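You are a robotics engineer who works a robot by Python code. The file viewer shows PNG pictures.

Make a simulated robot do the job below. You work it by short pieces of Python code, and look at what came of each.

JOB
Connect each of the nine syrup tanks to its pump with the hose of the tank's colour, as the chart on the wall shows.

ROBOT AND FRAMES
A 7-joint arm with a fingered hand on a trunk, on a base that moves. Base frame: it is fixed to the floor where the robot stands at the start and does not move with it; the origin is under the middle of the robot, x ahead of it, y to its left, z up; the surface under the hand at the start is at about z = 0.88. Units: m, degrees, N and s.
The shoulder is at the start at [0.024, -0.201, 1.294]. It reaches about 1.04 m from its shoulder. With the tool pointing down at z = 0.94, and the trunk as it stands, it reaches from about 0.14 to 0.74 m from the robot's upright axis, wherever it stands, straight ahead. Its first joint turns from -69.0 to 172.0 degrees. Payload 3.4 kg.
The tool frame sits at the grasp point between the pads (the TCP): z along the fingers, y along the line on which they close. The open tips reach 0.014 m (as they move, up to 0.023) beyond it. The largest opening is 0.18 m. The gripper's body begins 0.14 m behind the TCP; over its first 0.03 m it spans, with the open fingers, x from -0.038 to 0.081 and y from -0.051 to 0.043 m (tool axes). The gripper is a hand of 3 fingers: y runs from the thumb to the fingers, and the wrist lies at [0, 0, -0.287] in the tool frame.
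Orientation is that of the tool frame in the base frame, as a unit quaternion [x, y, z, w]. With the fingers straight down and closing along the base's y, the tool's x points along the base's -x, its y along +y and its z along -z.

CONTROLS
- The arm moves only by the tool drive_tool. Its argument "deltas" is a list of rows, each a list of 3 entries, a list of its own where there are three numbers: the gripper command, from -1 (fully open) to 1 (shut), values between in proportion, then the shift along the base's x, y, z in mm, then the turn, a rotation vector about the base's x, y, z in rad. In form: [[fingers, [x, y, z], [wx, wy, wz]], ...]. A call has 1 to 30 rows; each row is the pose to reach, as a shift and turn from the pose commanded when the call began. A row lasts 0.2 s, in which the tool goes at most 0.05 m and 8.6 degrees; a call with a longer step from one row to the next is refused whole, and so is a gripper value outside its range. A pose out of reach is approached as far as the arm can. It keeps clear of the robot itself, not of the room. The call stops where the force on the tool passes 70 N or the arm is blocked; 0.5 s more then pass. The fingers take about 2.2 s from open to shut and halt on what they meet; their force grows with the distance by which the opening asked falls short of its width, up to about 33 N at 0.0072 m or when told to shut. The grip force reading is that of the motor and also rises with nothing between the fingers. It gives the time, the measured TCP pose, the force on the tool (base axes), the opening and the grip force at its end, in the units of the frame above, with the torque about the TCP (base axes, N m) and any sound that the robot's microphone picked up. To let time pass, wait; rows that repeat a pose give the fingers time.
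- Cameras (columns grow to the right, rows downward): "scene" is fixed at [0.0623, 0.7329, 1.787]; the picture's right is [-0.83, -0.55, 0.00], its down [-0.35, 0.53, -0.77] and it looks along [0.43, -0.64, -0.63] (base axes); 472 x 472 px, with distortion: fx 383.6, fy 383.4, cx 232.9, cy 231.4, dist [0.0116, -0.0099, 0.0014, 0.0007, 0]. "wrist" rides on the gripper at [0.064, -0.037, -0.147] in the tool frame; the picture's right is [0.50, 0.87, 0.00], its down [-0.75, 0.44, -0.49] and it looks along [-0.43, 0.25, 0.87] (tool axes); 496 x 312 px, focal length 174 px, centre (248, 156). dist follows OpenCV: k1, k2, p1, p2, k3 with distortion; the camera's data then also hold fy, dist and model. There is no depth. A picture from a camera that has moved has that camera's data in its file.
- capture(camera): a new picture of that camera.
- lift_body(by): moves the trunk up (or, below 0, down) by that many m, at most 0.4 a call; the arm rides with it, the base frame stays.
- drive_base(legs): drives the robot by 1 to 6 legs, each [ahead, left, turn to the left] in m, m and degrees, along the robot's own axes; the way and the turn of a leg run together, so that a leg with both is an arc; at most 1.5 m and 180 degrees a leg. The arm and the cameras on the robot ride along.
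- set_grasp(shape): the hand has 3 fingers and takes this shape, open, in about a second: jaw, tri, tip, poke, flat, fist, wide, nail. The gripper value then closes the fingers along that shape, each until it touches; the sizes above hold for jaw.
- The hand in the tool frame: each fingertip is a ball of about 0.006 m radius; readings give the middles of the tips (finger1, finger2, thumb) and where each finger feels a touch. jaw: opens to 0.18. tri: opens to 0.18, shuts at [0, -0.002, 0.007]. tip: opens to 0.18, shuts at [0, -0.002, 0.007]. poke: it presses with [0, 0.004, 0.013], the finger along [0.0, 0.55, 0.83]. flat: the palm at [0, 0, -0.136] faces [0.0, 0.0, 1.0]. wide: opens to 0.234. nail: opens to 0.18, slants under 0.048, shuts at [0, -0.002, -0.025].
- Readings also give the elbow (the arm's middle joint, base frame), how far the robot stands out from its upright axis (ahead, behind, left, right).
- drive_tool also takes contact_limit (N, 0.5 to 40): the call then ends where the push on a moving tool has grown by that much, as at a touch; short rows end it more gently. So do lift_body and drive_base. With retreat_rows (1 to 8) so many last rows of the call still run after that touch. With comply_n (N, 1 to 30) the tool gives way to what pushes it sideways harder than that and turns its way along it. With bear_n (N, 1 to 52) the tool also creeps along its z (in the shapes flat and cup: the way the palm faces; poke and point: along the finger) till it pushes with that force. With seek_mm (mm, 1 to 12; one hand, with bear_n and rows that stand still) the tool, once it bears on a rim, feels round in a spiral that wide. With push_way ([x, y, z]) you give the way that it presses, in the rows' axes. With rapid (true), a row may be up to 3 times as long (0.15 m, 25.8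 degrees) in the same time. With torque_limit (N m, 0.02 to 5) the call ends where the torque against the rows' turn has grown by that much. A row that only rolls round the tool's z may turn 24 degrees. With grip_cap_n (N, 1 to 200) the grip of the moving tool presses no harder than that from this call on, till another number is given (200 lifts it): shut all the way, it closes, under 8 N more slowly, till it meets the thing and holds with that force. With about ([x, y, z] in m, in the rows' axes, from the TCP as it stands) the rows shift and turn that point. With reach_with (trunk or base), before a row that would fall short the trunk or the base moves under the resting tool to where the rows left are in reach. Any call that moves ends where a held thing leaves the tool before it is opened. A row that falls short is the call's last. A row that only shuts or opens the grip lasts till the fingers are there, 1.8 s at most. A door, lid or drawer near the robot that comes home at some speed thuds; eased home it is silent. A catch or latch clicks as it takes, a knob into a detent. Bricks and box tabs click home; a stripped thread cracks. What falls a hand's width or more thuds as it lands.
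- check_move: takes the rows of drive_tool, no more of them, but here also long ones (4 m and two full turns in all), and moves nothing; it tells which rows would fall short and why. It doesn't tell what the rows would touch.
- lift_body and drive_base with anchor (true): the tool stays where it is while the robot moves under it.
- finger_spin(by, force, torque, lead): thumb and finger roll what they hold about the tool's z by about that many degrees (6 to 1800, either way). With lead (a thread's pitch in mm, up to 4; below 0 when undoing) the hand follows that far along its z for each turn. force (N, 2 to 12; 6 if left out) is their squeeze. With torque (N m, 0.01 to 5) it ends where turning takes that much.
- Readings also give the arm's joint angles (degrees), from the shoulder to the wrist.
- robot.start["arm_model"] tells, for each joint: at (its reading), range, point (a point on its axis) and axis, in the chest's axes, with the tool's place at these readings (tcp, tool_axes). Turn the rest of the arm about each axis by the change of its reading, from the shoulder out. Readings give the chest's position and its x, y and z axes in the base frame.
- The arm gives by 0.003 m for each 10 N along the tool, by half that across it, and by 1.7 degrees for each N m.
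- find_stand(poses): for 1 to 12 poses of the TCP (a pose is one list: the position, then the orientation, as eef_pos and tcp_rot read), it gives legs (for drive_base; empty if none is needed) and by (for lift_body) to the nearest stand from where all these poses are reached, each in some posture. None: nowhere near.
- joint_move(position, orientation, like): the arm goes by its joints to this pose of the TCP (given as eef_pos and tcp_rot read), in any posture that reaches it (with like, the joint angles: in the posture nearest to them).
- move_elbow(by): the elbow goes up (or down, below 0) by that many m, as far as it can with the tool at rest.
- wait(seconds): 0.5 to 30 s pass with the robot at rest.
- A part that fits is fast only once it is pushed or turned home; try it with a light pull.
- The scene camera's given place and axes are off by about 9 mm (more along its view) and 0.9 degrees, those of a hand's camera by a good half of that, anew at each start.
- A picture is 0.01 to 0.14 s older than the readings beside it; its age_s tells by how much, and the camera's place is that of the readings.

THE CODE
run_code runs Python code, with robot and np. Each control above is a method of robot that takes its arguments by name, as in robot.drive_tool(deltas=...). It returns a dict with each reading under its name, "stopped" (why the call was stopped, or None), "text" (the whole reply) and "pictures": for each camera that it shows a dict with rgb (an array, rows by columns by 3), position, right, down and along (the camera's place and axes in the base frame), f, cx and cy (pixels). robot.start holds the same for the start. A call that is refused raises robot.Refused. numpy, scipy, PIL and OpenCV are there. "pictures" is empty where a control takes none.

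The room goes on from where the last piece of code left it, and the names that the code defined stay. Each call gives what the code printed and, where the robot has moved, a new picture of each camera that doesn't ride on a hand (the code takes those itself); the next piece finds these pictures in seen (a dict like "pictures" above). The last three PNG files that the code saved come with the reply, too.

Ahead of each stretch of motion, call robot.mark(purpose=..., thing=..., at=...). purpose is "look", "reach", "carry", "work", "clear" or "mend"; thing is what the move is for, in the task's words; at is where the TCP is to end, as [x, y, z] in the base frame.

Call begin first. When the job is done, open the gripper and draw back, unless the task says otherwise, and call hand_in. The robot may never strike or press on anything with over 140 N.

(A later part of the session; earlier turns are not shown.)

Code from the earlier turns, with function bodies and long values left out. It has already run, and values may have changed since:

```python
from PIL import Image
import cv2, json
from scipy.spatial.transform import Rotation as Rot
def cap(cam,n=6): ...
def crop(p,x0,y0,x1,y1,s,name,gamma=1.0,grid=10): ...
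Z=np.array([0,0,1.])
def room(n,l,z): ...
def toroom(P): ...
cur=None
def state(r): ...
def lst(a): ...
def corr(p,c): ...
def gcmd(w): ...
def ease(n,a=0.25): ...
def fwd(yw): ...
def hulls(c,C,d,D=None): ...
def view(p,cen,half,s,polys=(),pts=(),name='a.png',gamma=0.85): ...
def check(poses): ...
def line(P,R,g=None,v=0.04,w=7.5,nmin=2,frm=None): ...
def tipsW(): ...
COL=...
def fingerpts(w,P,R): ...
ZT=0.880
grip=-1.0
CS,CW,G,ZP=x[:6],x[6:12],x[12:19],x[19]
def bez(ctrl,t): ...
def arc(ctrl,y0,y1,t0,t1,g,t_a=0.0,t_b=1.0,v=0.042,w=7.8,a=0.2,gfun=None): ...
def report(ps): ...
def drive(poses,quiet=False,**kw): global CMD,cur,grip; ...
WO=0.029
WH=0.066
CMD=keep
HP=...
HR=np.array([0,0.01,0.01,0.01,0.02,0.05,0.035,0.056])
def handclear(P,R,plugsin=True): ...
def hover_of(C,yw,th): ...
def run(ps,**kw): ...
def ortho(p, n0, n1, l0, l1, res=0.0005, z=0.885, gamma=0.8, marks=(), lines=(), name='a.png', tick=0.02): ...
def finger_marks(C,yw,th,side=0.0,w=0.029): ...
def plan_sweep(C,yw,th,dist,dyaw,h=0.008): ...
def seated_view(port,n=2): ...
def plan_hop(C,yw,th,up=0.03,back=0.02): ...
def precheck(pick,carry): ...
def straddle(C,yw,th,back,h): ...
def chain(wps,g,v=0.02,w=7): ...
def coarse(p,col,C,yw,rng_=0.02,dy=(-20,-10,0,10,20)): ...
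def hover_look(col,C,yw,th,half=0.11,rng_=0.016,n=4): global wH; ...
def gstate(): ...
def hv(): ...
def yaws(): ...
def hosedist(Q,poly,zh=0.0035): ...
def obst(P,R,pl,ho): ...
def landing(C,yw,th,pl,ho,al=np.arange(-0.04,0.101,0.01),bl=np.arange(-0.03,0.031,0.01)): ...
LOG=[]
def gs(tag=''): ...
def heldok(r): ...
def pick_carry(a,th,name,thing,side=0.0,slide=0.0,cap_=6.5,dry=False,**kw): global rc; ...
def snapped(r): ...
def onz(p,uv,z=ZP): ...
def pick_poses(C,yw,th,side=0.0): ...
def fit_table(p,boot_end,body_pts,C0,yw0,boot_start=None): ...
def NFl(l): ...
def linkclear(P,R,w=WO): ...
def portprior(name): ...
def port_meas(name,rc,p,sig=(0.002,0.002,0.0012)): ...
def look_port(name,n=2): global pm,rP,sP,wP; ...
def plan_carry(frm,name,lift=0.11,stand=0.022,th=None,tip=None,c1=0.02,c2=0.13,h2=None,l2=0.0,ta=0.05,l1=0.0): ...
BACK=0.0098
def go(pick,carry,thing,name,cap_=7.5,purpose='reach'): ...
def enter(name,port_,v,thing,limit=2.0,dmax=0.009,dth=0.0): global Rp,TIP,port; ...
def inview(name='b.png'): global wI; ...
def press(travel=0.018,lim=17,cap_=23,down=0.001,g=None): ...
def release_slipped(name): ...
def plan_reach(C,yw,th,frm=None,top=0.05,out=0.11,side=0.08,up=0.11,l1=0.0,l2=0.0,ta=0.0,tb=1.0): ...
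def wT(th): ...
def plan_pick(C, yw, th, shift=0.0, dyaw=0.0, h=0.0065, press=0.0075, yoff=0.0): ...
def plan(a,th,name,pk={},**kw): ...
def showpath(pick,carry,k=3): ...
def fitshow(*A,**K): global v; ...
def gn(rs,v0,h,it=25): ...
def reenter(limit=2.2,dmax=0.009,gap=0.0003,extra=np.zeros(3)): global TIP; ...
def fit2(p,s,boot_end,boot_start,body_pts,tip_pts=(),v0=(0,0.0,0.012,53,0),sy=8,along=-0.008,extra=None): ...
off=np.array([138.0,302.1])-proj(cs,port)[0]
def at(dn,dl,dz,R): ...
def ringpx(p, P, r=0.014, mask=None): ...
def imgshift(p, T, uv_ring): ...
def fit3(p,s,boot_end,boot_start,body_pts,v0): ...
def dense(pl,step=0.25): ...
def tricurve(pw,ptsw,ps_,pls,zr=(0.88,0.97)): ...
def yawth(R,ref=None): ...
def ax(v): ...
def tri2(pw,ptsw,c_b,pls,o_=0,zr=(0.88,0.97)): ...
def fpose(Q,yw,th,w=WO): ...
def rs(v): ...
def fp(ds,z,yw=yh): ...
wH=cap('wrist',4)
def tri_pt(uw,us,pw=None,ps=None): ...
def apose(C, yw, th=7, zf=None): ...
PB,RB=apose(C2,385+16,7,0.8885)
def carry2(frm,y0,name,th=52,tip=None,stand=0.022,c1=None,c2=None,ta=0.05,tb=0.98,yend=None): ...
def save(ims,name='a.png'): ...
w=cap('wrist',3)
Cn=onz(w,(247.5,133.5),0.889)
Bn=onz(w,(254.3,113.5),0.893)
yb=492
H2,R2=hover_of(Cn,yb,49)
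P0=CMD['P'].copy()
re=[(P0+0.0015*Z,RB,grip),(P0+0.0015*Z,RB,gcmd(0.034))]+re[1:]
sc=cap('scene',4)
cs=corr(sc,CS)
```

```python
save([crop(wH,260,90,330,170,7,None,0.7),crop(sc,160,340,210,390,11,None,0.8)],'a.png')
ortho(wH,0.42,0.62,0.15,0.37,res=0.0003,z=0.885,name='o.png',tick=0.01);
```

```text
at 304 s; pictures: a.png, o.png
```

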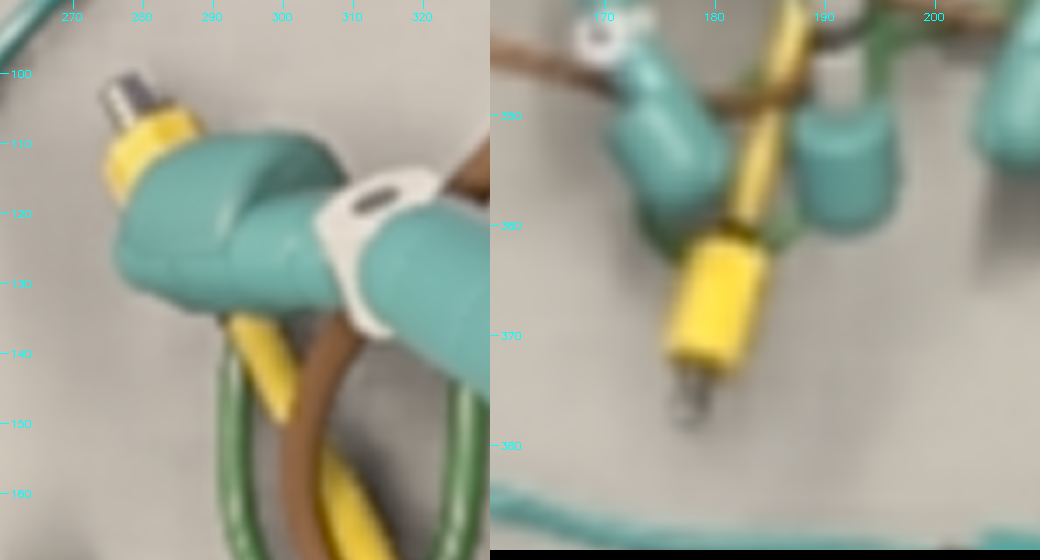

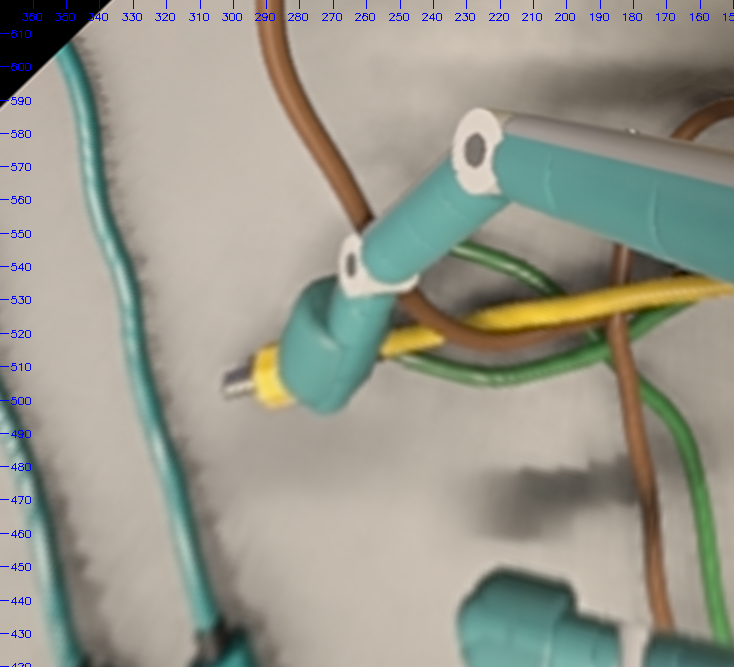

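```python
T=onz(wH,(277.3,102.3),0.888);Hs=onz(wH,(294.5,136),0.8885);print(toroom(T),toroom(Hs))
d=(T-Hs);yw=np.degrees(np.arctan2(d[1],d[0]))+360;C=T-0.0258*fwd(yw);print(toroom(C),yw)
tri_pt((277.3,102.3),(177.6,377.3))
cw=corr(wH,CW)
save([view(wH,(283,112),24,12,hulls(cw,C,fwd(yw)),name=None,gamma=0.7),view(sc,(180,368),18,16,[h+off for h in hulls(cs,C,fwd(yw))],name=None,gamma=0.8)])
pick=plan_pick(C,yw,49,shift=-0.028,dyaw=17,yoff=3)
P,R,g=pick[-1];print(yawth(R,430))
car=carry2(dict(P=P,R=R,g=g),yawth(R,430)[0],'lemon',c1=room(0,0,0.11),c2=room(-0.11,0.0,0.05))
print(precheck(pick,car))
mk=[]
for k in (4,10):
    Q=fingerpts(WO,pick[k][0],pick[k][1]);mk+=[(Q[i],0.0063) for i in(0,7,14,19,40,47,54,59)]
ortho(wH,0.42,0.62,0.15,0.37,res=0.0003,z=0.885,name='o.png',tick=0.01,marks=mk);
```

```text
[0.5068 0.2993 0.888 ] [0.5175 0.2529 0.8885]
[0.5126 0.2741 0.888 ] 471.79320869990823
[0.5063 0.2998 0.887 ] gap 0.8
(np.float64(491.79320869990823), np.float64(49.0))
pick rows 15 carry rows 19 clear 0.034 0.002 | every row is in reach
True
at 304 s; pictures: scene, a.png, o.png
```

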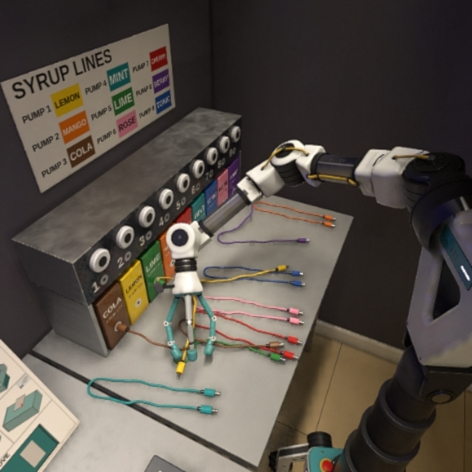

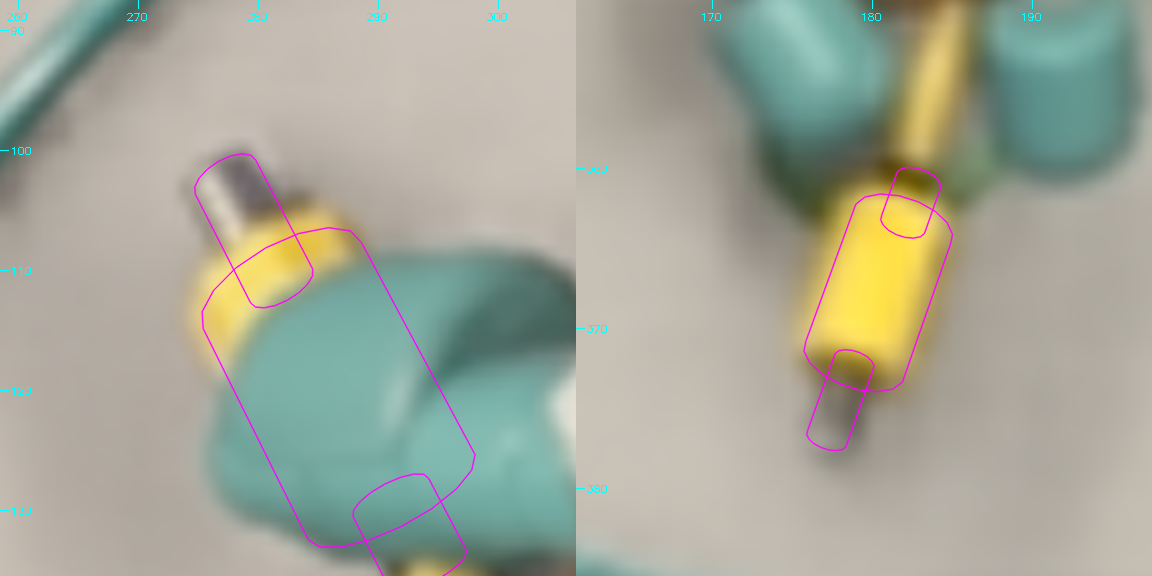

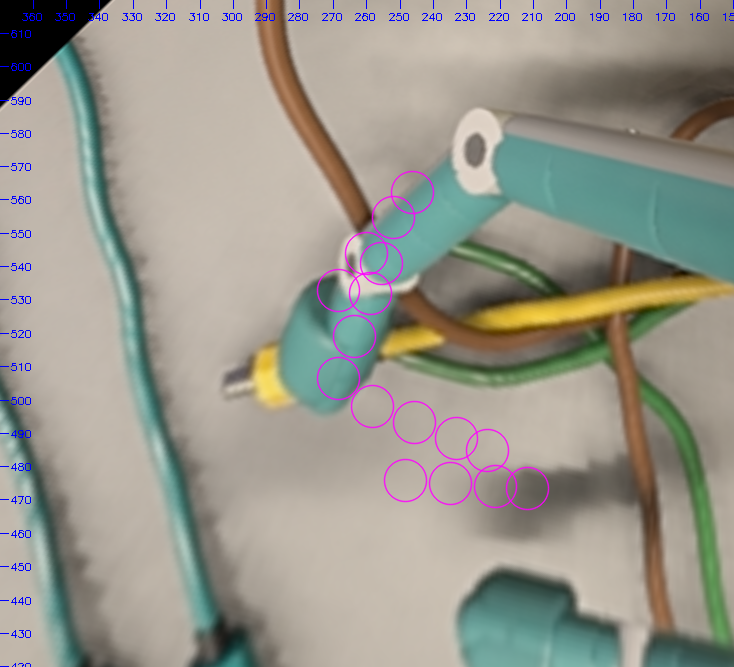

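```python
def sweep(C,yw,C2,yw2,th,h=0.0065,n=5,over=0.003):
    P,R=pick_poses(C,yw,th);g=gcmd(WO);H=CMD['P'];B=P+h*Z
    rv=Rot.from_matrix(R@CMD['R'].T).as_rotvec();D=B-H
    m=max(5,int(np.ceil(np.degrees(np.linalg.norm(rv))/5.0))+1)
    ps=[(H+D*np.array([min(1,t*1.25),min(1,t*1.25),t**1.3]),Rot.from_rotvec(rv*min(1,t*1.25)).as_matrix()@CMD['R'],g) for t in ease(m)]
    u=(C2-C)/np.linalg.norm(C2-C)
    for f in ease(n):
        P,R=pick_poses(C+(C2+over*u-C)*f,yw+(yw2-yw)*f,th);ps.append((P+np.interp(f,[0,0.5,0.85,1],[h,h-0.0005,0.003,0.001])*Z,R,g))
    return ps
C2=C+0.036*fwd(yw+90)-0.003*fwd(yw);yw2=yw+26
ps=sweep(C,yw+3,C2,yw2,49,n=6);report(ps)
robot.mark(purpose='reach',thing='yellow hose plug',at=lst(ps[-1][0]))
r=drive(ps);print(toroom(tipsW()).round(4))
w=cap('wrist',3);cw=corr(w,CW)
save([view(w,(247,137),30,12,hulls(cw,C2,fwd(yw2)),name=None,gamma=0.7),crop(w,190,90,320,210,6,None,0.7)])
```

```text
rows 11 clear rack 0.031 table 0.010 | every row is in reach
t=306.7 room [0.4818 0.2542 0.9004] err [ 0.5 -0.7 -0.4] F [1.6 0.1 0.6] w 0.0297 gf 0.1 q [  64   45 -101   70  -41   60 -111] elb [ 0.41 -0.17  1.25]  
      touch [[0.0122, 0.0116, 0.0055], None, None] tips [[0.0167, 0.0117, 0.0058], [-0.0178, 0.0106, 0.0066], [0.0003, -0.0206, 0.0069]]
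[[0.4968 0.262  0.8877]
 [0.4691 0.2415 0.8881]
 [0.4703 0.269  0.9114]]
at 307 s; pictures: scene, a.png
```

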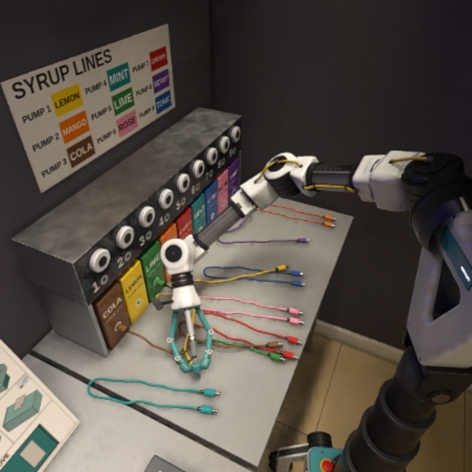

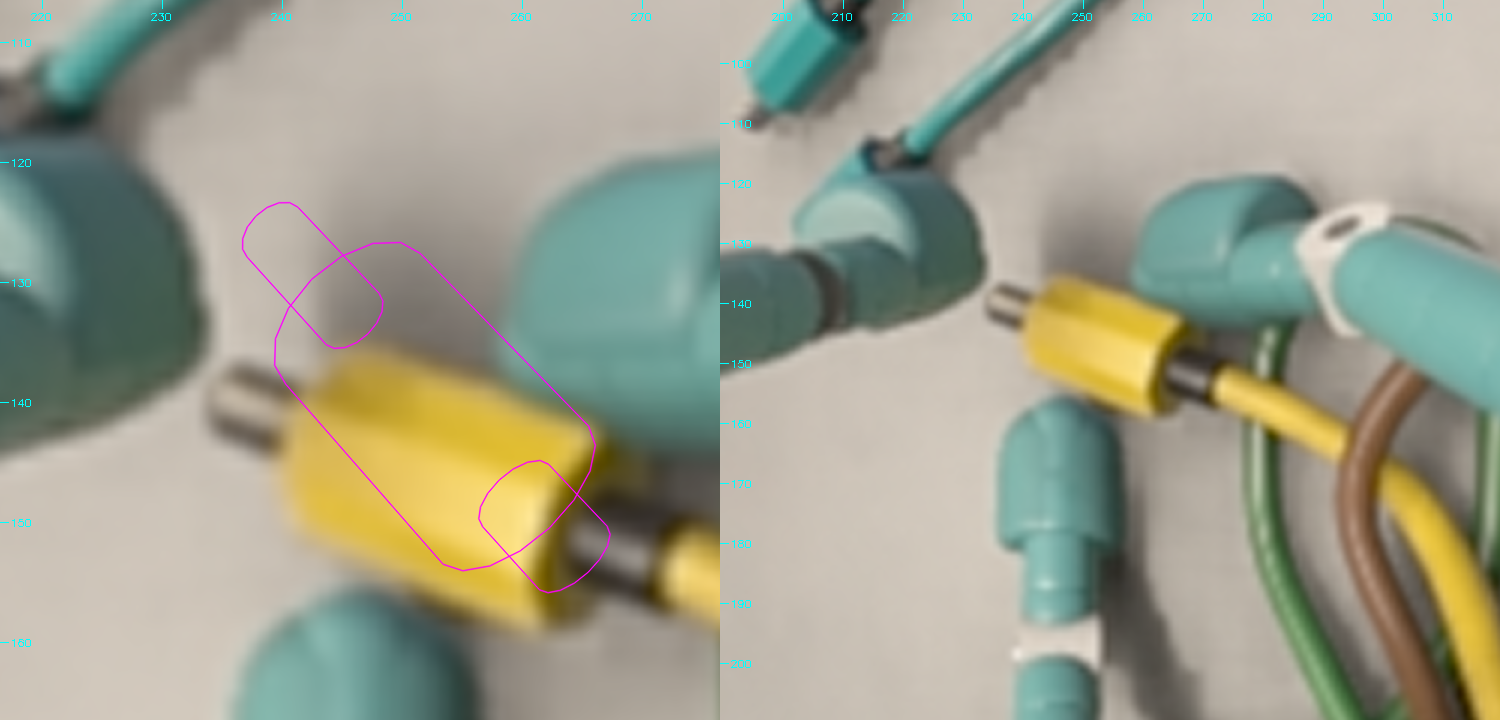

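```python
Cy,ywy,im=fit_table(w,(271.5,154),[(247,135.5),(256,138),(240.5,148),(248,154),(260,159),(240.7,143)],C2,yw2+25,boot_start=(264,151))
o=ortho(w,0.42,0.60,0.15,0.33,res=0.0003,z=0.885,name=None,tick=0.01);save([im,o])
sc=cap('scene',3);crop(sc,150,310,240,400,8,'b.png',0.8);
```

```text
[0.4796 0.2555 0.8881] 520.1389217326587 [-2.8 -0.9  1.4  2.   0.1  1.6  1.1 -0.3 -0.8 -0.2]
at 307 s; pictures: a.png, b.png
```

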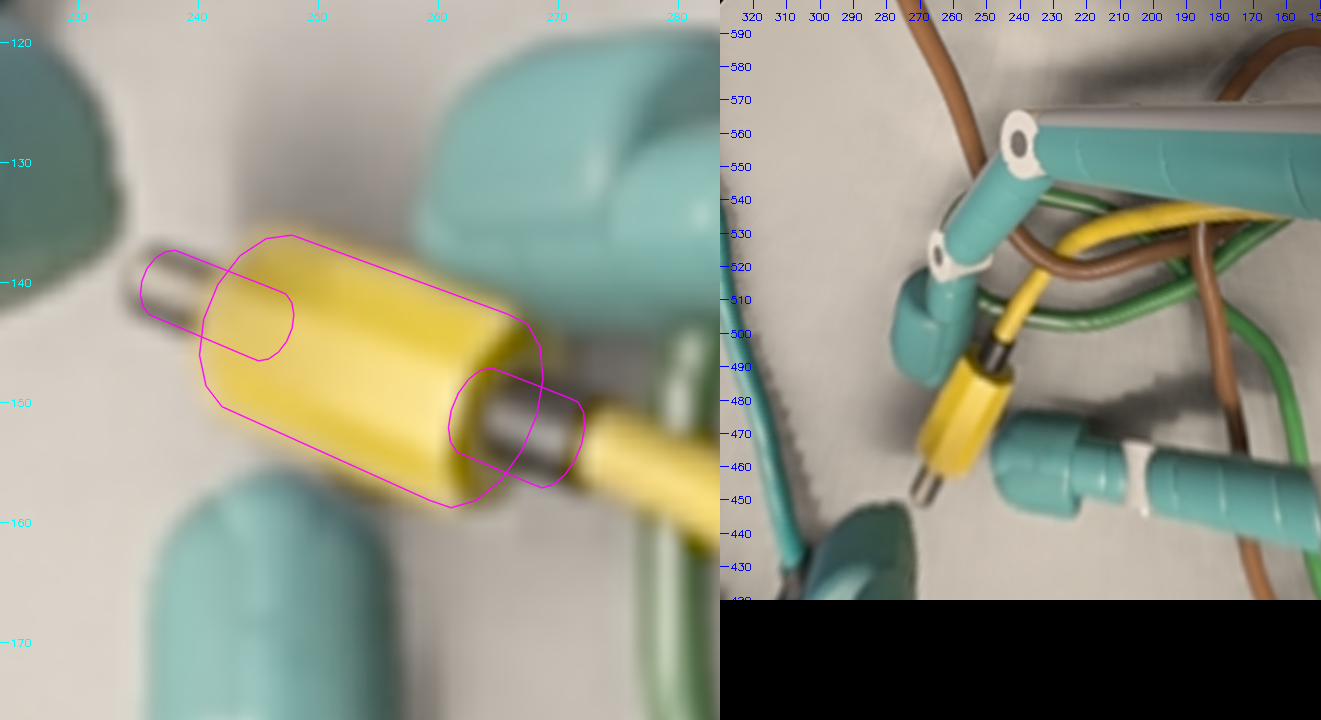

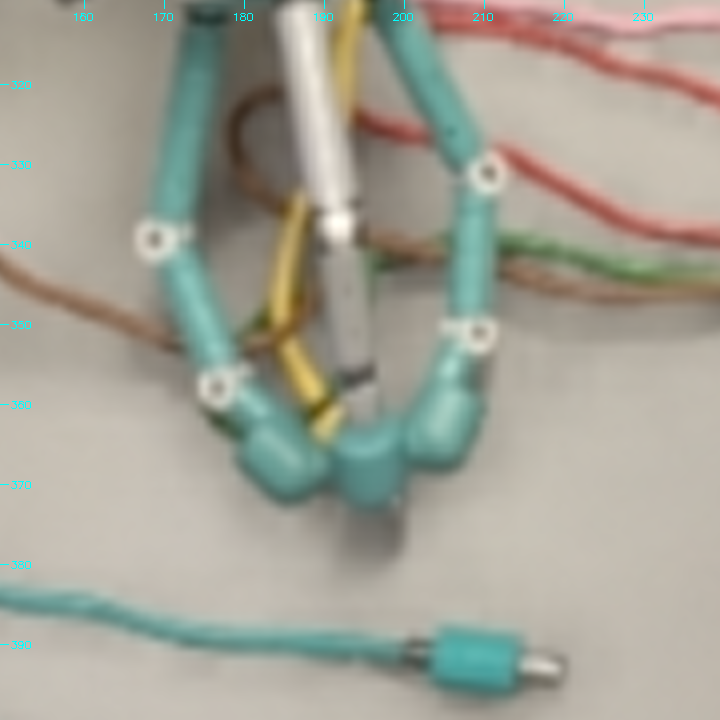

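```python
M=room(0.4955,0.2595,0.888)
for yy in (498,502,506,510):
    P,R=pick_poses(M+BACK*fwd(yy),yy,48);print(yy,np.round(handclear(P-0.0075*Z,R),3))
print(HP)
yy=504;C3=M+BACK*fwd(yy);P,R=pick_poses(C3,yy,48)
ps=line(P+0.001*Z,R,v=0.006,w=3,nmin=3)
r=drive(ps);print(toroom(tipsW()).round(4))
w=cap('wrist',3);cw=corr(w,CW)
save([view(w,(247,137),30,12,hulls(cw,C3,fwd(yy)),name=None,gamma=0.7),crop(w,190,90,320,210,6,None,0.7)])
```

```text
498 [0.022 0.001]
502 [0.011 0.001]
506 [0.    0.001]
510 [-0.01   0.001]
[[ 0.    -0.012  0.03 ]
 [ 0.    -0.062 -0.068]
 [ 0.054  0.031 -0.068]
 [-0.054  0.031 -0.068]
 [ 0.07  -0.04  -0.15 ]
 [ 0.     0.    -0.16 ]
 [ 0.     0.    -0.22 ]
 [ 0.     0.    -0.287]]
t=308.9 room [0.4936 0.2607 0.9014] err [-1.5  0.8  0.6] F [-0.4 -0.7  0.3] w 0.0298 gf 0.0 q [  66   39 -102   60  -41   68 -115] elb [ 0.42 -0.12  1.25]  
[[0.5076 0.2722 0.8887]
 [0.4824 0.2466 0.8893]
 [0.4806 0.2744 0.9121]]
at 309 s; pictures: scene, a.png
```

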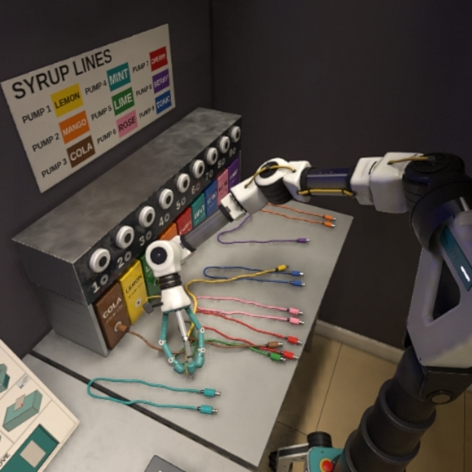

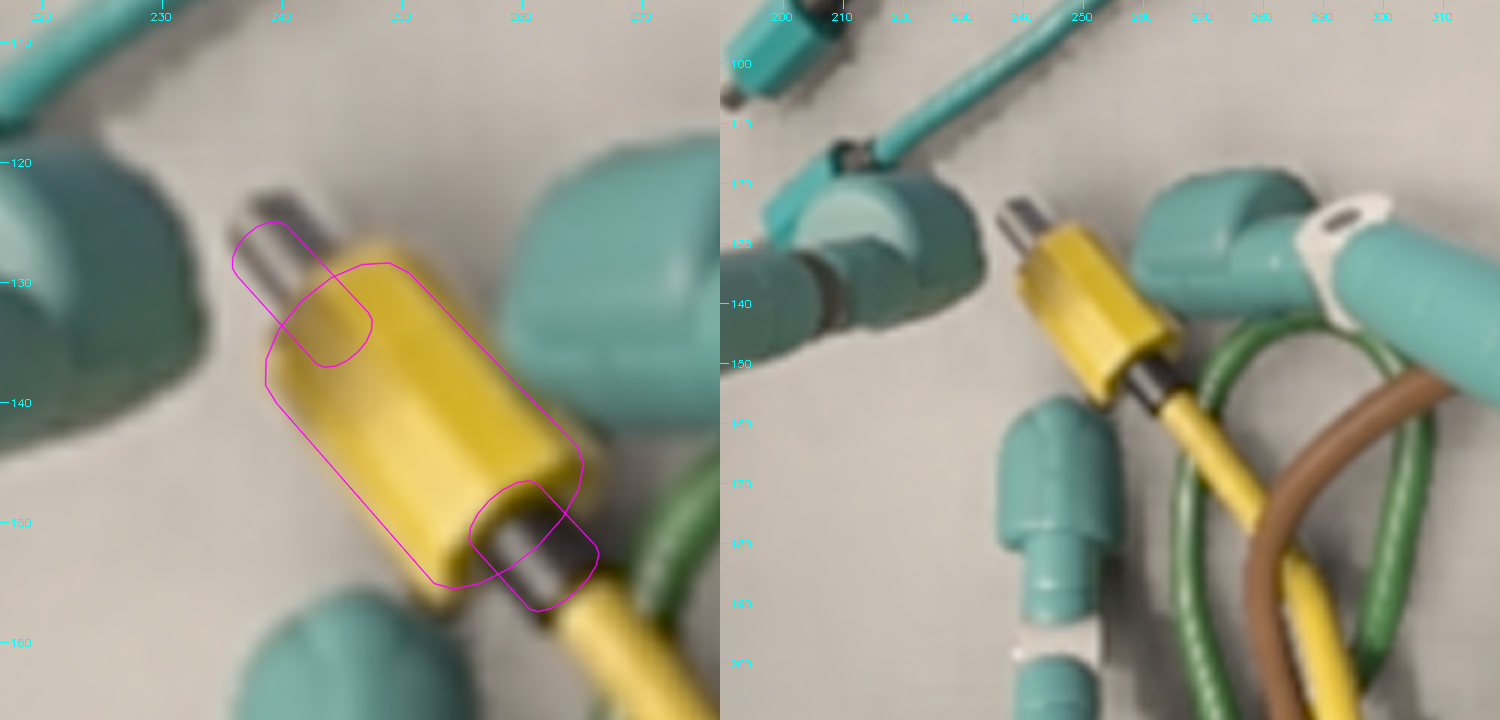

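```python
def close_rows(C,yw,th,press=0.0075):
    P,R=pick_poses(C,yw,th);g=gcmd(WO);E=P-press*Z;gg=gcmd(wT(th))
    return [(P-0.0005*Z,R,g),(P-0.004*Z,R,g),(E,R,gcmd(0.023)),(E,R,gg),(E,R,gg),(E,R,gg)]
C4=C3+0.0006*fwd(yy);pick=close_rows(C4,yy,48)
P,R,g=pick[-1]
car=carry2(dict(P=P,R=R,g=g),yy,'lemon',c1=room(-0.005,0,0.10),c2=room(-0.12,0.01,0.05),ta=0.0)
print(precheck(pick,car))
for P_,R_,g_ in pick[-1:]+car[::2]: print(toroom(P_).round(3),np.round(yawth(R_,430)),np.round(handclear(P_,R_),3))
```

```text
pick rows 6 carry rows 20 clear 0.006 0.001 | every row is in reach
False
[0.495 0.26  0.892] [504.  48.] [0.006 0.001]
[0.495 0.26  0.895] [503.  48.] [0.009 0.004]
[0.494 0.259 0.917] [492.  48.] [0.036 0.026]
[0.498 0.252 0.942] [476.  49.] [0.075 0.052]
[0.505 0.242 0.961] [459.  49.] [0.112 0.07 ]
[0.517 0.229 0.973] [443.  50.] [0.12  0.082]
[0.535 0.215 0.978] [427.  50.] [0.125 0.088]
[0.557 0.201 0.977] [411.  51.] [0.125 0.087]
[0.585 0.189 0.971] [394.  51.] [0.118 0.081]
[0.62  0.18  0.959] [378.  52.] [0.093 0.07 ]
[0.646 0.176 0.949] [369.  52.] [0.067 0.059]
at 309 s; pictures: scene
```

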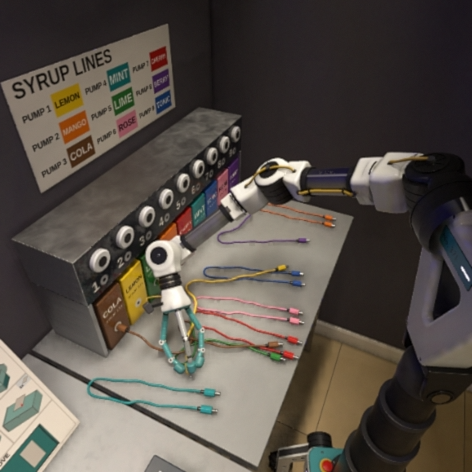

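```python
car=carry2(dict(P=P,R=R,g=g),yy,'lemon',c1=room(-0.005,-0.005,0.14),c2=room(-0.12,0.01,0.07),ta=0.0)
print(len(car),check([pick[-1]]+car).split('\n')[0])
robot.mark(purpose='reach',thing='yellow hose plug',at=lst(P))
r=drive(pick,grip_cap_n=7.5);gs('closed');W=tipsW()[:,2]
if not r['stopped'] and heldok(r) and r['grip_force']>4 and W[2]-W[:2].mean()>0.0125:
    robot.mark(purpose='carry',thing='yellow hose to the lemon tank',at=lst(car[-1][0]))
    k=len(car)*55//100;r=drive(car[:k]);gs('half')
w=cap('wrist',2);sc=cap('scene',2)
save([crop(w,190,90,400,300,3.5,None,0.7,grid=0),crop(sc,100,260,260,400,5,None,0.8,grid=0)])
```

```text
20 every row is in reach
t=310.8 room [0.496  0.2598 0.8943] err [ 1.3 -0.5  2. ] F [2.  0.8 3.5] w 0.0225 gf 7.5 q [  65   38 -102   59  -41   68 -116] elb [ 0.42 -0.12  1.24]  
      touch [[0.0095, 0.0037, 0.0067], [-0.0079, 0.0043, 0.0065], [-0.0004, -0.0097, 0.0082]] tips [[0.0128, 0.004, 0.006], [-0.0116, 0.0054, 0.0049], [0.0007, -0.0142, 0.0048]]
   closed F y 4.7 halfx 12.2  T y -14.2  dy 18.9 dz -0.6 gf 7.5 touch [True, True, True]  W [0.8872 0.8871 0.9017]
t=312.7 room [0.5034 0.2451 0.9742] err [2.7 0.8 0.5] F [0.  0.3 0.8] w 0.0156 gf 0.0 q [  68   62 -103   97  -47   30  -79] elb [ 0.37 -0.26  1.3 ] STOP stopped in row 8: the held thing left the tool; the commanded pose is now t HEARD thud
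   half F y 6.8 halfx 11.6  T y -14.0  dy 20.8 dz 0.4 gf 0.0 touch []  W [0.9644 0.9649 0.9801]
at 313 s; pictures: scene, a.png
```

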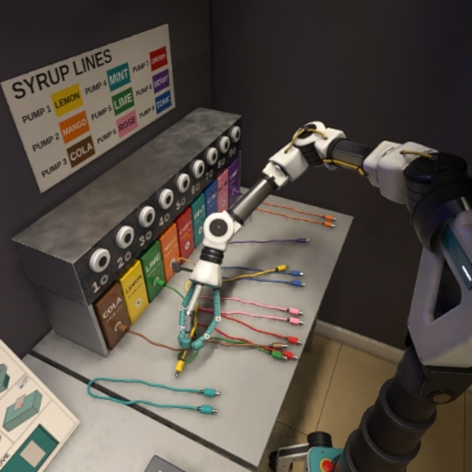

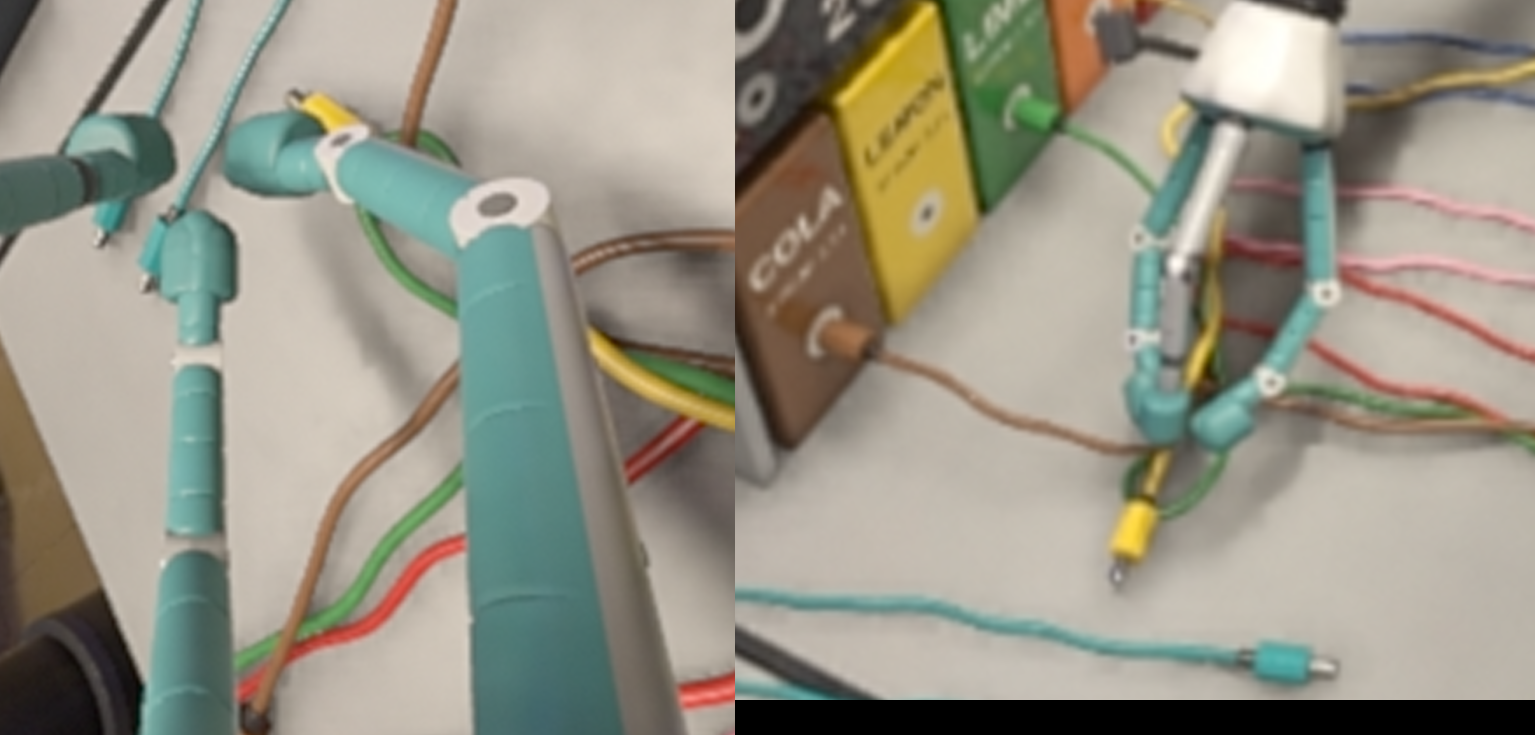

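```python
for tag,r in LOG:
    s=state(r);t=np.array(r['fingertips'])*1e3;F=t[:2].mean(0);W=(t/1e3@s['R'].T+s['P'])[:,2]
    tc=r.get('touch') or []
    tn=[None if u is None else (np.array(u)*1e3-t[i]).round(1).tolist() for i,u in enumerate(tc)]
    print('%-8s t%5.0f th %4.1f w %.4f gf %4.1f Fy %4.1f hx %4.1f Fz %3.1f Ty %5.1f Tz %3.1f'%(tag,r['time'],yawth(s['R'])[1],r['gripper_width'],r['grip_force'],F[1],(t[0,0]-t[1,0])/2,F[2],t[2,1],t[2,2]),((W-0.88)*1e3).round(1),np.round(toroom(np.array(r['ft_force'])),1),tn)
```

```text
closed   t  147 th 46.2 w 0.0228 gf  8.0 Fy  5.4 hx 12.3 Fz 5.8 Ty -14.6 Tz 4.6 [ 7.8  6.7 22.5] [1.3 0.1 3.4] [[-4.4, -0.3, -0.9], [2.7, -1.2, 0.0], [-0.4, 4.1, 3.4]]
lifted   t  150 th 46.2 w 0.0196 gf 14.3 Fy  5.2 hx 10.7 Fz 5.4 Ty  -7.7 Tz 3.8 [33.5 36.4 45.4] [0.2 0.5 0. ] [[-5.1, -0.4, 0.8], [1.2, 0.8, 0.9], [-0.5, 4.1, 2.8]]
down     t  155 th 46.0 w 0.0194 gf  7.2 Fy  4.0 hx 12.5 Fz 6.2 Ty -10.4 Tz 5.7 [20.1 21.7 31.5] [0.1 0.2 0.2] [[-4.1, 0.5, -0.5], [3.6, 0.8, -0.1], [-0.4, 4.1, 2.0]]
open     t  157 th 45.9 w 0.0265 gf  0.1 Fy  8.9 hx 17.1 Fz 6.9 Ty -18.5 Tz 6.5 [ 8.7  8.3 28.5] [ 1.1  0.5 -1.3] []
closed   t  162 th 57.3 w 0.0223 gf  6.5 Fy  5.4 hx 12.6 Fz 5.5 Ty -12.2 Tz 4.6 [ 7.7  7.3 22.9] [ 0.2 -0.4 -0.1] [[-4.0, 0.2, -0.2], [3.8, -0.7, 0.2], [-0.1, 5.4, 2.2]]
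carried  t  169 th 61.7 w 0.0208 gf  6.5 Fy  5.6 hx 12.4 Fz 6.5 Ty -10.3 Tz 5.1 [60.3 61.2 75.4] [ 0.4 -0.1  0. ] [[-4.1, -0.4, -0.3], [4.3, 1.1, -1.8], [-0.7, 4.1, 3.8]]
entered  t  173 th 56.2 w 0.0200 gf  6.4 Fy  4.1 hx 11.4 Fz 5.3 Ty  -9.8 Tz 4.3 [58.5 58.9 70.8] [-1.6 -0.9 -0.3] [[-2.4, -0.1, 0.5], [4.1, 0.5, 0.2], None]
pressed  t  175 th 56.3 w 0.0044 gf  0.2 Fy  5.7 hx  6.7 Fz 6.5 Ty  -0.5 Tz 3.9 [60.2 59.3 66.3] [-17.8   2.1   5.6] [[0.5, -2.9, 3.9], [-1.2, -2.8, 5.9], None]
closed   t  186 th 54.8 w 0.0167 gf  6.5 Fy  3.5 hx 12.6 Fz 6.4 Ty -11.0 Tz 6.4 [10.8  7.6 21.1] [-1.8  0.9  3. ] [[-4.4, 0.9, 0.3], [3.9, 0.6, 0.4], [-0.5, 3.3, 1.1]]
closed   t  190 th 55.1 w 0.0150 gf  6.6 Fy  5.7 hx 12.9 Fz 5.8 Ty -10.1 Tz 6.1 [ 8.1  7.8 20.7] [ 0.1 -0.5  5. ] [[-4.0, -0.1, -0.5], [4.4, -1.5, 0.6], [0.1, 3.0, 3.4]]
carried  t  194 th 58.6 w 0.0120 gf  6.8 Fy  4.5 hx 11.8 Fz 6.5 Ty  -5.9 Tz 4.9 [60.  60.6 70. ] [0.1 0.1 0.5] [[-3.9, -0.3, 0.9], [3.4, -0.1, -1.3], [1.1, 4.2, 2.8]]
touch    t  196 th 57.1 w 0.0118 gf  6.6 Fy  4.5 hx 11.8 Fz 6.5 Ty  -5.9 Tz 5.8 [10.2 10.6 19.5] [ 0.2 -0.1  3.3] [[-3.2, -0.5, -0.1], [3.9, 0.4, 0.9], [-0.3, 2.7, 2.2]]
slid     t  197 th 57.4 w 0.0134 gf  3.6 Fy  2.7 hx 11.7 Fz 6.4 Ty  -9.1 Tz 6.3 [10.6 10.5 20.6] [-1.1 -0.5  9.1] [[-4.3, 0.1, 0.0], [2.7, -0.1, -0.9], [-1.0, 2.6, 1.6]]
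closed   t  198 th 57.3 w 0.0138 gf  7.6 Fy  3.1 hx 11.8 Fz 7.0 Ty  -9.1 Tz 6.3 [ 9.   9.7 19.9] [-1.2  0.3  5.6] [[-3.6, 0.2, -0.4], [2.6, 0.8, -0.1], [-1.5, 3.5, 1.7]]
open     t  200 th 57.3 w 0.0249 gf  0.1 Fy  6.2 hx 17.1 Fz 6.0 Ty -13.9 Tz 6.0 [ 7.9  7.8 24.8] [ 0.8 -0.1  2.3] [[6.6, 8.2, 1.2], [-6.5, 7.8, 0.4], None]
closed   t  201 th 57.3 w 0.0139 gf  5.1 Fy  5.1 hx 12.5 Fz 7.0 Ty  -9.9 Tz 7.2 [ 8.   8.7 20.8] [-0.8  1.2  3. ] [[-3.2, -0.9, 1.6], [5.3, -1.1, 0.8], [0.0, 2.3, 2.0]]
closed   t  209 th 49.3 w 0.0209 gf  7.0 Fy  3.8 hx 12.2 Fz 6.2 Ty -13.8 Tz 6.1 [ 7.5  7.1 20.7] [0.3 0.6 3.9] [[-5.8, 0.6, -0.2], [3.3, 1.8, -1.4], [-0.5, 3.0, 3.0]]
carried  t  214 th 51.7 w 0.0200 gf  7.7 Fy  5.7 hx 12.2 Fz 6.1 Ty -11.6 Tz 5.4 [58.7 58.2 72.5] [ 0.3  0.2 -0.3] [[-4.0, 1.1, 1.1], [3.4, 0.1, 0.0], [-0.1, 5.5, 3.1]]
entered  t  218 th 52.9 w 0.0196 gf  7.3 Fy  4.7 hx 12.5 Fz 5.5 Ty -11.0 Tz 5.5 [60.7 60.8 73.3] [-0.1  0.7 -0.2] [[-4.5, -0.2, 0.4], [3.7, 0.3, -0.5], [0.0, 4.4, 2.6]]
pressed  t  220 th 53.0 w 0.0183 gf 21.5 Fy  6.7 hx 11.7 Fz 5.8 Ty  -3.0 Tz 1.8 [61.1 62.2 71.8] [-12.6   0.5   5.4] [[-3.0, 0.0, 0.8], [3.8, 0.0, 0.6], [0.1, 0.7, 4.8]]
pressed  t  221 th 52.9 w 0.0138 gf  8.0 Fy -2.6 hx  8.1 Fz 3.0 Ty  -1.0 Tz 0.8 [70.8 75.5 73.2] [ 0.  -3.8  9.3] []
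closed   t  233 th 46.2 w 0.0214 gf  7.6 Fy  4.1 hx 12.2 Fz 6.0 Ty -14.5 Tz 6.4 [ 7.6  8.1 21. ] [ 1.2 -0.4  4.1] [[-3.7, 0.2, 0.9], [3.8, 1.3, 1.9], [-0.7, 2.9, 2.9]]
hopped   t  235 th 47.3 w 0.0189 gf  7.7 Fy  5.8 hx 12.1 Fz 5.8 Ty -12.0 Tz 6.4 [12.7 11.5 24.8] [ 0.5  0.2 -0.3] [[-3.5, 0.0, -0.4], [3.1, -1.1, 0.2], [-0.1, 3.9, 2.9]]
closed   t  241 th 48.9 w 0.0223 gf  7.6 Fy  3.7 hx 12.7 Fz 5.6 Ty -13.8 Tz 6.2 [ 7.   6.3 19.4] [1.1 0.7 2.2] [[-4.1, 0.3, 1.1], [5.1, -0.7, 0.2], [-0.2, 3.5, 2.4]]
carried  t  246 th 51.9 w 0.0204 gf  7.7 Fy  5.3 hx 12.2 Fz 5.8 Ty -10.9 Tz 4.8 [59.9 57.9 72.3] [-0.8  0.   0.9] [[-3.1, -0.3, 0.7], [3.7, -1.2, 0.3], [0.7, 4.0, 3.3]]
entered  t  249 th 55.7 w 0.0196 gf  7.2 Fy  5.2 hx 12.0 Fz 6.2 Ty -10.5 Tz 4.2 [59.8 57.8 72.8] [-1.8 -0.2 -0.1] [[-4.5, 0.3, -0.1], [4.4, -1.3, 0.3], [0.9, 5.3, 2.1]]
entered  t  252 th 55.7 w 0.0206 gf  7.5 Fy  4.7 hx 12.5 Fz 5.3 Ty -10.5 Tz 4.2 [63.2 59.5 74.5] [-1.1  0.5 -0.2] [[-4.3, 1.3, 0.1], [3.6, -1.2, 0.3], [1.8, 5.7, 2.6]]
pressed  t  253 th 55.8 w 0.0200 gf 15.0 Fy  4.0 hx 11.9 Fz 5.1 Ty  -6.8 Tz 2.8 [64.  60.6 72.5] [-1.8  1.1  1.1] [[-3.4, 0.7, 0.2], [4.1, -1.4, 0.3], [0.9, 3.8, 2.5]]
held     t  254 th 55.6 w 0.0204 gf 14.6 Fy  5.2 hx 11.8 Fz 4.9 Ty  -5.4 Tz 2.0 [61.7 59.  70.7] [-10.2  -0.6   2.2] [[-4.4, 1.3, 0.2], [3.6, -0.4, 0.2], [0.7, 3.1, 3.1]]
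back     t  255 th 55.8 w 0.0197 gf  8.3 Fy  4.2 hx 12.4 Fz 5.7 Ty  -8.8 Tz 3.8 [61.3 59.1 71.9] [0.4 0.7 0.7] [[-3.8, 0.2, -0.6], [3.9, -0.9, 0.4], [-0.3, 2.8, 3.2]]
touch    t  258 th 72.9 w 0.0143 gf  7.8 Fy  2.8 hx 12.2 Fz 7.1 Ty  -6.7 Tz 4.7 [57.2 55.1 65.9] [-0.2  0.2 -0.5] [[-3.9, 0.3, -1.3], [3.5, -1.0, 0.3], [0.5, 4.5, 1.4]]
pre      t  260 th 72.9 w 0.0141 gf  0.0 Fy  8.2 hx 13.1 Fz 7.8 Ty -13.3 Tz 7.2 [51.1 50.  71.3] [ 0.1  0.1 -0.2] [[-5.0, 1.8, -1.0], [4.1, -1.3, 0.7], None]
regrip   t  262 th 72.9 w 0.0103 gf  7.6 Fy  3.5 hx 12.6 Fz 7.2 Ty  -5.5 Tz 4.2 [54.9 54.  63.9] [-0.3 -1.5  0.2] [[-3.6, 0.9, 0.4], [4.4, 0.6, 0.6], [0.7, 3.6, 1.5]]
pre      t  263 th 76.5 w 0.0104 gf  6.9 Fy  3.5 hx 12.6 Fz 7.2 Ty  -5.5 Tz 4.2 [65.  64.2 74.1] [ 0.1 -0.  -0.5] [[-4.0, 1.7, 1.2], [4.6, 1.2, 0.6], [1.7, 3.8, 2.3]]
in       t  265 th 76.2 w 0.0097 gf  6.9 Fy  3.2 hx 11.1 Fz 7.0 Ty  -4.2 Tz 5.7 [66.3 64.2 72.8] [ 0.4  0.1 -0.6] [[-3.9, 2.5, 0.9], [3.3, 1.9, 3.2], [1.7, 4.4, 0.7]]
loose    t  267 th 69.0 w 0.0235 gf  0.0 Fy  9.9 hx 16.9 Fz 8.0 Ty -17.4 Tz 8.1 [48.8 51.1 75.3] [ 0.   0.7 -0.1] []
regrip   t  268 th 69.0 w 0.0181 gf  6.9 Fy  5.6 hx 10.4 Fz 6.2 Ty -14.9 Tz 5.1 [51.7 57.6 74.2] [0.1 0.3 0.1] [[-1.7, -3.3, -1.2], [4.0, -2.4, 1.2], [2.1, 4.2, 2.9]]
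in       t  270 th 69.5 w 0.0174 gf 13.9 Fy  6.0 hx  8.7 Fz 6.3 Ty -13.3 Tz 5.4 [51.5 58.1 73.3] [-6.6  2.2  2.8] [[-2.2, -3.3, -2.0], [3.9, -1.9, 0.4], [2.2, 3.4, 1.5]]
pressed  t  271 th 69.5 w 0.0064 gf 24.2 Fy  3.9 hx  1.7 Fz 5.2 Ty  -7.5 Tz 5.9 [54.2 60.1 67.6] [-4.2  7.5  1.6] [None, None, [0.1, 1.8, 1.2]]
open     t  273 th 69.6 w 0.0442 gf  0.0 Fy 13.0 hx 23.1 Fz 7.0 Ty -31.1 Tz 6.9 [45.2 45.7 86.8] [-2.8 -0.4 -0.4] [None, None, [-3.4, -1.4, 7.1]]
open     t  285 th 41.1 w 0.0276 gf  0.0 Fy  9.8 hx 16.4 Fz 6.3 Ty -20.9 Tz 7.8 [ 9.1 11.5 29.4] [ 1.9 -1.5  5.9] [None, [-8.4, 1.2, 3.0], None]
closed   t  286 th 41.1 w 0.0074 gf  0.1 Fy  5.0 hx  8.3 Fz 6.6 Ty -10.1 Tz 6.8 [10.8 10.9 20.6] [ 0.5 -0.9  2.9] [None, [-8.4, 0.1, 1.4], None]
closed   t  296 th  7.2 w 0.0173 gf  4.5 Fy  7.9 hx  9.9 Fz 6.2 Ty -12.8 Tz 7.0 [14.1 14.8 16.3] [-0.6  0.8  0.2] [[-0.4, -3.8, 1.5], [2.4, -3.4, 2.6], [-0.2, 3.7, 2.0]]
hopped   t  298 th  7.3 w 0.0167 gf  7.2 Fy  7.7 hx  8.4 Fz 6.2 Ty -13.8 Tz 6.7 [12.4 13.5 15.2] [ 1.7 -1.1  3.6] [[0.1, -3.6, 1.8], [-0.4, -4.7, 5.2], [0.8, 3.2, 2.3]]
closed   t  311 th 48.3 w 0.0225 gf  7.5 Fy  4.7 hx 12.2 Fz 5.4 Ty -14.2 Tz 4.8 [ 7.2  7.1 21.7] [2.  0.8 3.5] [[-3.3, -0.3, 0.7], [3.7, -1.1, 1.6], [-1.1, 4.5, 3.4]]
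half     t  313 th 49.0 w 0.0156 gf  0.0 Fy  6.8 hx 11.6 Fz 6.7 Ty -14.0 Tz 7.1 [ 84.4  84.9 100.1] [0.  0.3 0.8] []
at 313 s; pictures: none, as the robot has not moved
```

```python
def RA_(psi,tau,roll=0.0,var=0):
    f=fwd(psi);lf=np.cross(Z,f);s,c=np.sin(np.radians(tau)),np.cos(np.radians(tau))
    R=np.stack([-c*f-s*Z,lf,s*f-c*Z],1)
    if var: R=R@Rot.from_euler('z',60,degrees=True).as_matrix()
    return Rot.from_rotvec(f*np.radians(roll)).as_matrix()@R
def gpt(var=0,ya=-0.003):
    return np.array([0,ya,0.007]) if var==0 else Rot.from_euler('z',-60,degrees=True).apply([0,-ya,0.007])
def Apose(C,psi,tau,var=0,back=0.002,zc=0.889):
    R=RA_(psi,tau,0,var);Q=C-back*fwd(psi);Q=np.r_[Q[:2],zc];return Q-R@gpt(var),R
def handpts(w):
    rt=0.0065+w/2;out=[];rad=[]
    for az in(30,150,270):
        u=np.array([np.cos(np.radians(az)),np.sin(np.radians(az)),0]);k=[u*rt+[0,0,.007],u*(rt+0.0255)+[0,0,-0.021],u*(0.056+0.3*rt)+[0,0,-0.068],u*0.035+[0,0,-0.14]]
        for i in range(3): out.append(np.linspace(k[i],k[i+1],8));rad+=[(0.007,0.007,0.009)[i]]*8
    out.append(HP[4:]);rad+=list(HR[4:]);return np.vstack(out),np.array(rad)
def clear2(P,R,w=0.018):
    H,rad=handpts(w);Q=toroom(H@R.T+P);nf=NFl(Q[:,1])
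    d=np.sqrt(np.maximum(nf-Q[:,0],0)**2+np.maximum(Q[:,1]-0.335,0)**2+np.maximum(Q[:,2]-1.23,0)**2)+np.minimum(nf-Q[:,0],0)
    dh=np.full(len(Q),9.)
    for k in range(1,10):
        p=toroom(portprior(k));rr=np.hypot(Q[:,1]-p[1],Q[:,2]-1.187)
        dh=np.minimum(dh,np.hypot(np.maximum(nf-0.02-Q[:,0],0),np.maximum(rr-0.028,0)))
    return np.array([(d-rad).min(),(dh-rad).min(),(Q[:,2]-rad-ZT).min(),(Q[:,1]-rad+0.655).min()])
sc=cap('scene',6);cs=corr(sc,CS)
save([crop(sc,160,345,205,395,12,None,0.8)],'a.png')
T=onz(sc,np.array([176.0,374.7])-off,0.888);B_=onz(sc,np.array([182.5,360.5])-off,0.889);print(toroom(T),toroom(B_),np.degrees(np.arctan2(*(T-B_)[[1,0]])))
```

```text
[0.5127 0.2954 0.888 ] [0.5182 0.2544 0.889 ] 106.51818165794745
at 313 s; pictures: a.png
```

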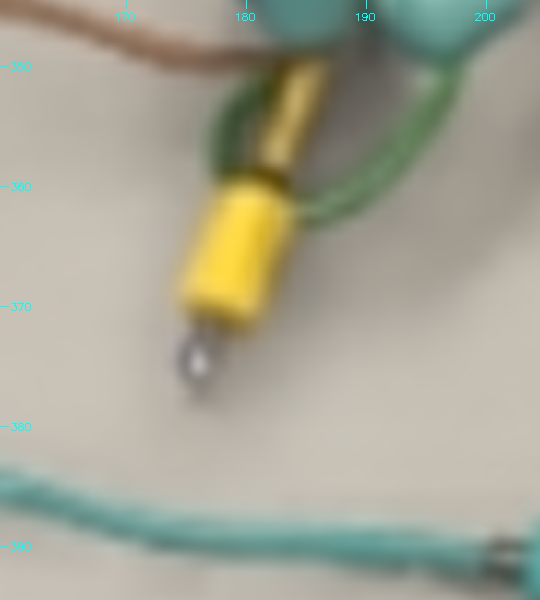

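```python
def slerp_arc(ctrl,R0,R1,g,t_a=0.0,t_b=1.0,v=0.044,w=8.2,a=0.2,nmin=3,Rf=None):
    rv=Rot.from_matrix(R1@R0.T).as_rotvec() if Rf is None else None
    for n in range(nmin,90):
        ps=[]
        for t in ease(n,a):
            u=np.clip((t-t_a)/(t_b-t_a),0,1)
            ps.append((bez(ctrl,t),Rot.from_rotvec(rv*u).as_matrix()@R0 if Rf is None else Rf(u),g(t) if callable(g) else g))
        al=[(ctrl[0],R0,0)]+ps
        if max(np.linalg.norm(b[0]-a_[0]) for a_,b in zip(al,al[1:]))<v and max(Rot.from_matrix(b[1]@a_[1].T).magnitude() for a_,b in zip(al,al[1:]))<np.radians(w): return ps
def rep2(ps,w=0.018):
    cl=np.array([clear2(P,R,w) for P,R,g in ps]);k=int(np.ceil(len(ps)/30))
    print('rows',len(ps),'clear face/head/table/wall',cl.min(0).round(3),'|',check(ps[::-1][::k][::-1]).split('\nfingertips')[0])
Cy=room(0.517,0.271,0.89);psi=110
Ph,Rh=Apose(Cy,psi,14,zc=0.935)
ps=slerp_arc([CMD['P'],CMD['P']+0.005*Z,Ph+0.025*Z,Ph],CMD['R'],Rh,gcmd(0.05));rep2(ps,0.05)
robot.mark(purpose='mend',thing='yellow hose plug that slipped',at=lst(Ph))
r=run(ps)
wH=cap('wrist',3);sc=cap('scene',3);cs=corr(sc,CS)
save([crop(wH,205,80,305,170,7,None,0.7),ortho(wH,0.44,0.62,0.17,0.35,res=0.0003,z=0.886,name=None,tick=0.01)],'a.png')
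```

```text
rows 14 clear face/head/table/wall [0.106 0.101 0.041 0.63 ] | every row is in reach
t=316.2 room [0.5144 0.2664 0.9416] err [-0.4 -0.4 -0.2] F [ 0.3 -0.8 -0.8] w 0.0499 gf 0.1 q [  96   37 -125   90  -75   47   54] elb [ 0.45 -0.11  1.4 ]
at 316 s; pictures: scene, a.png
```

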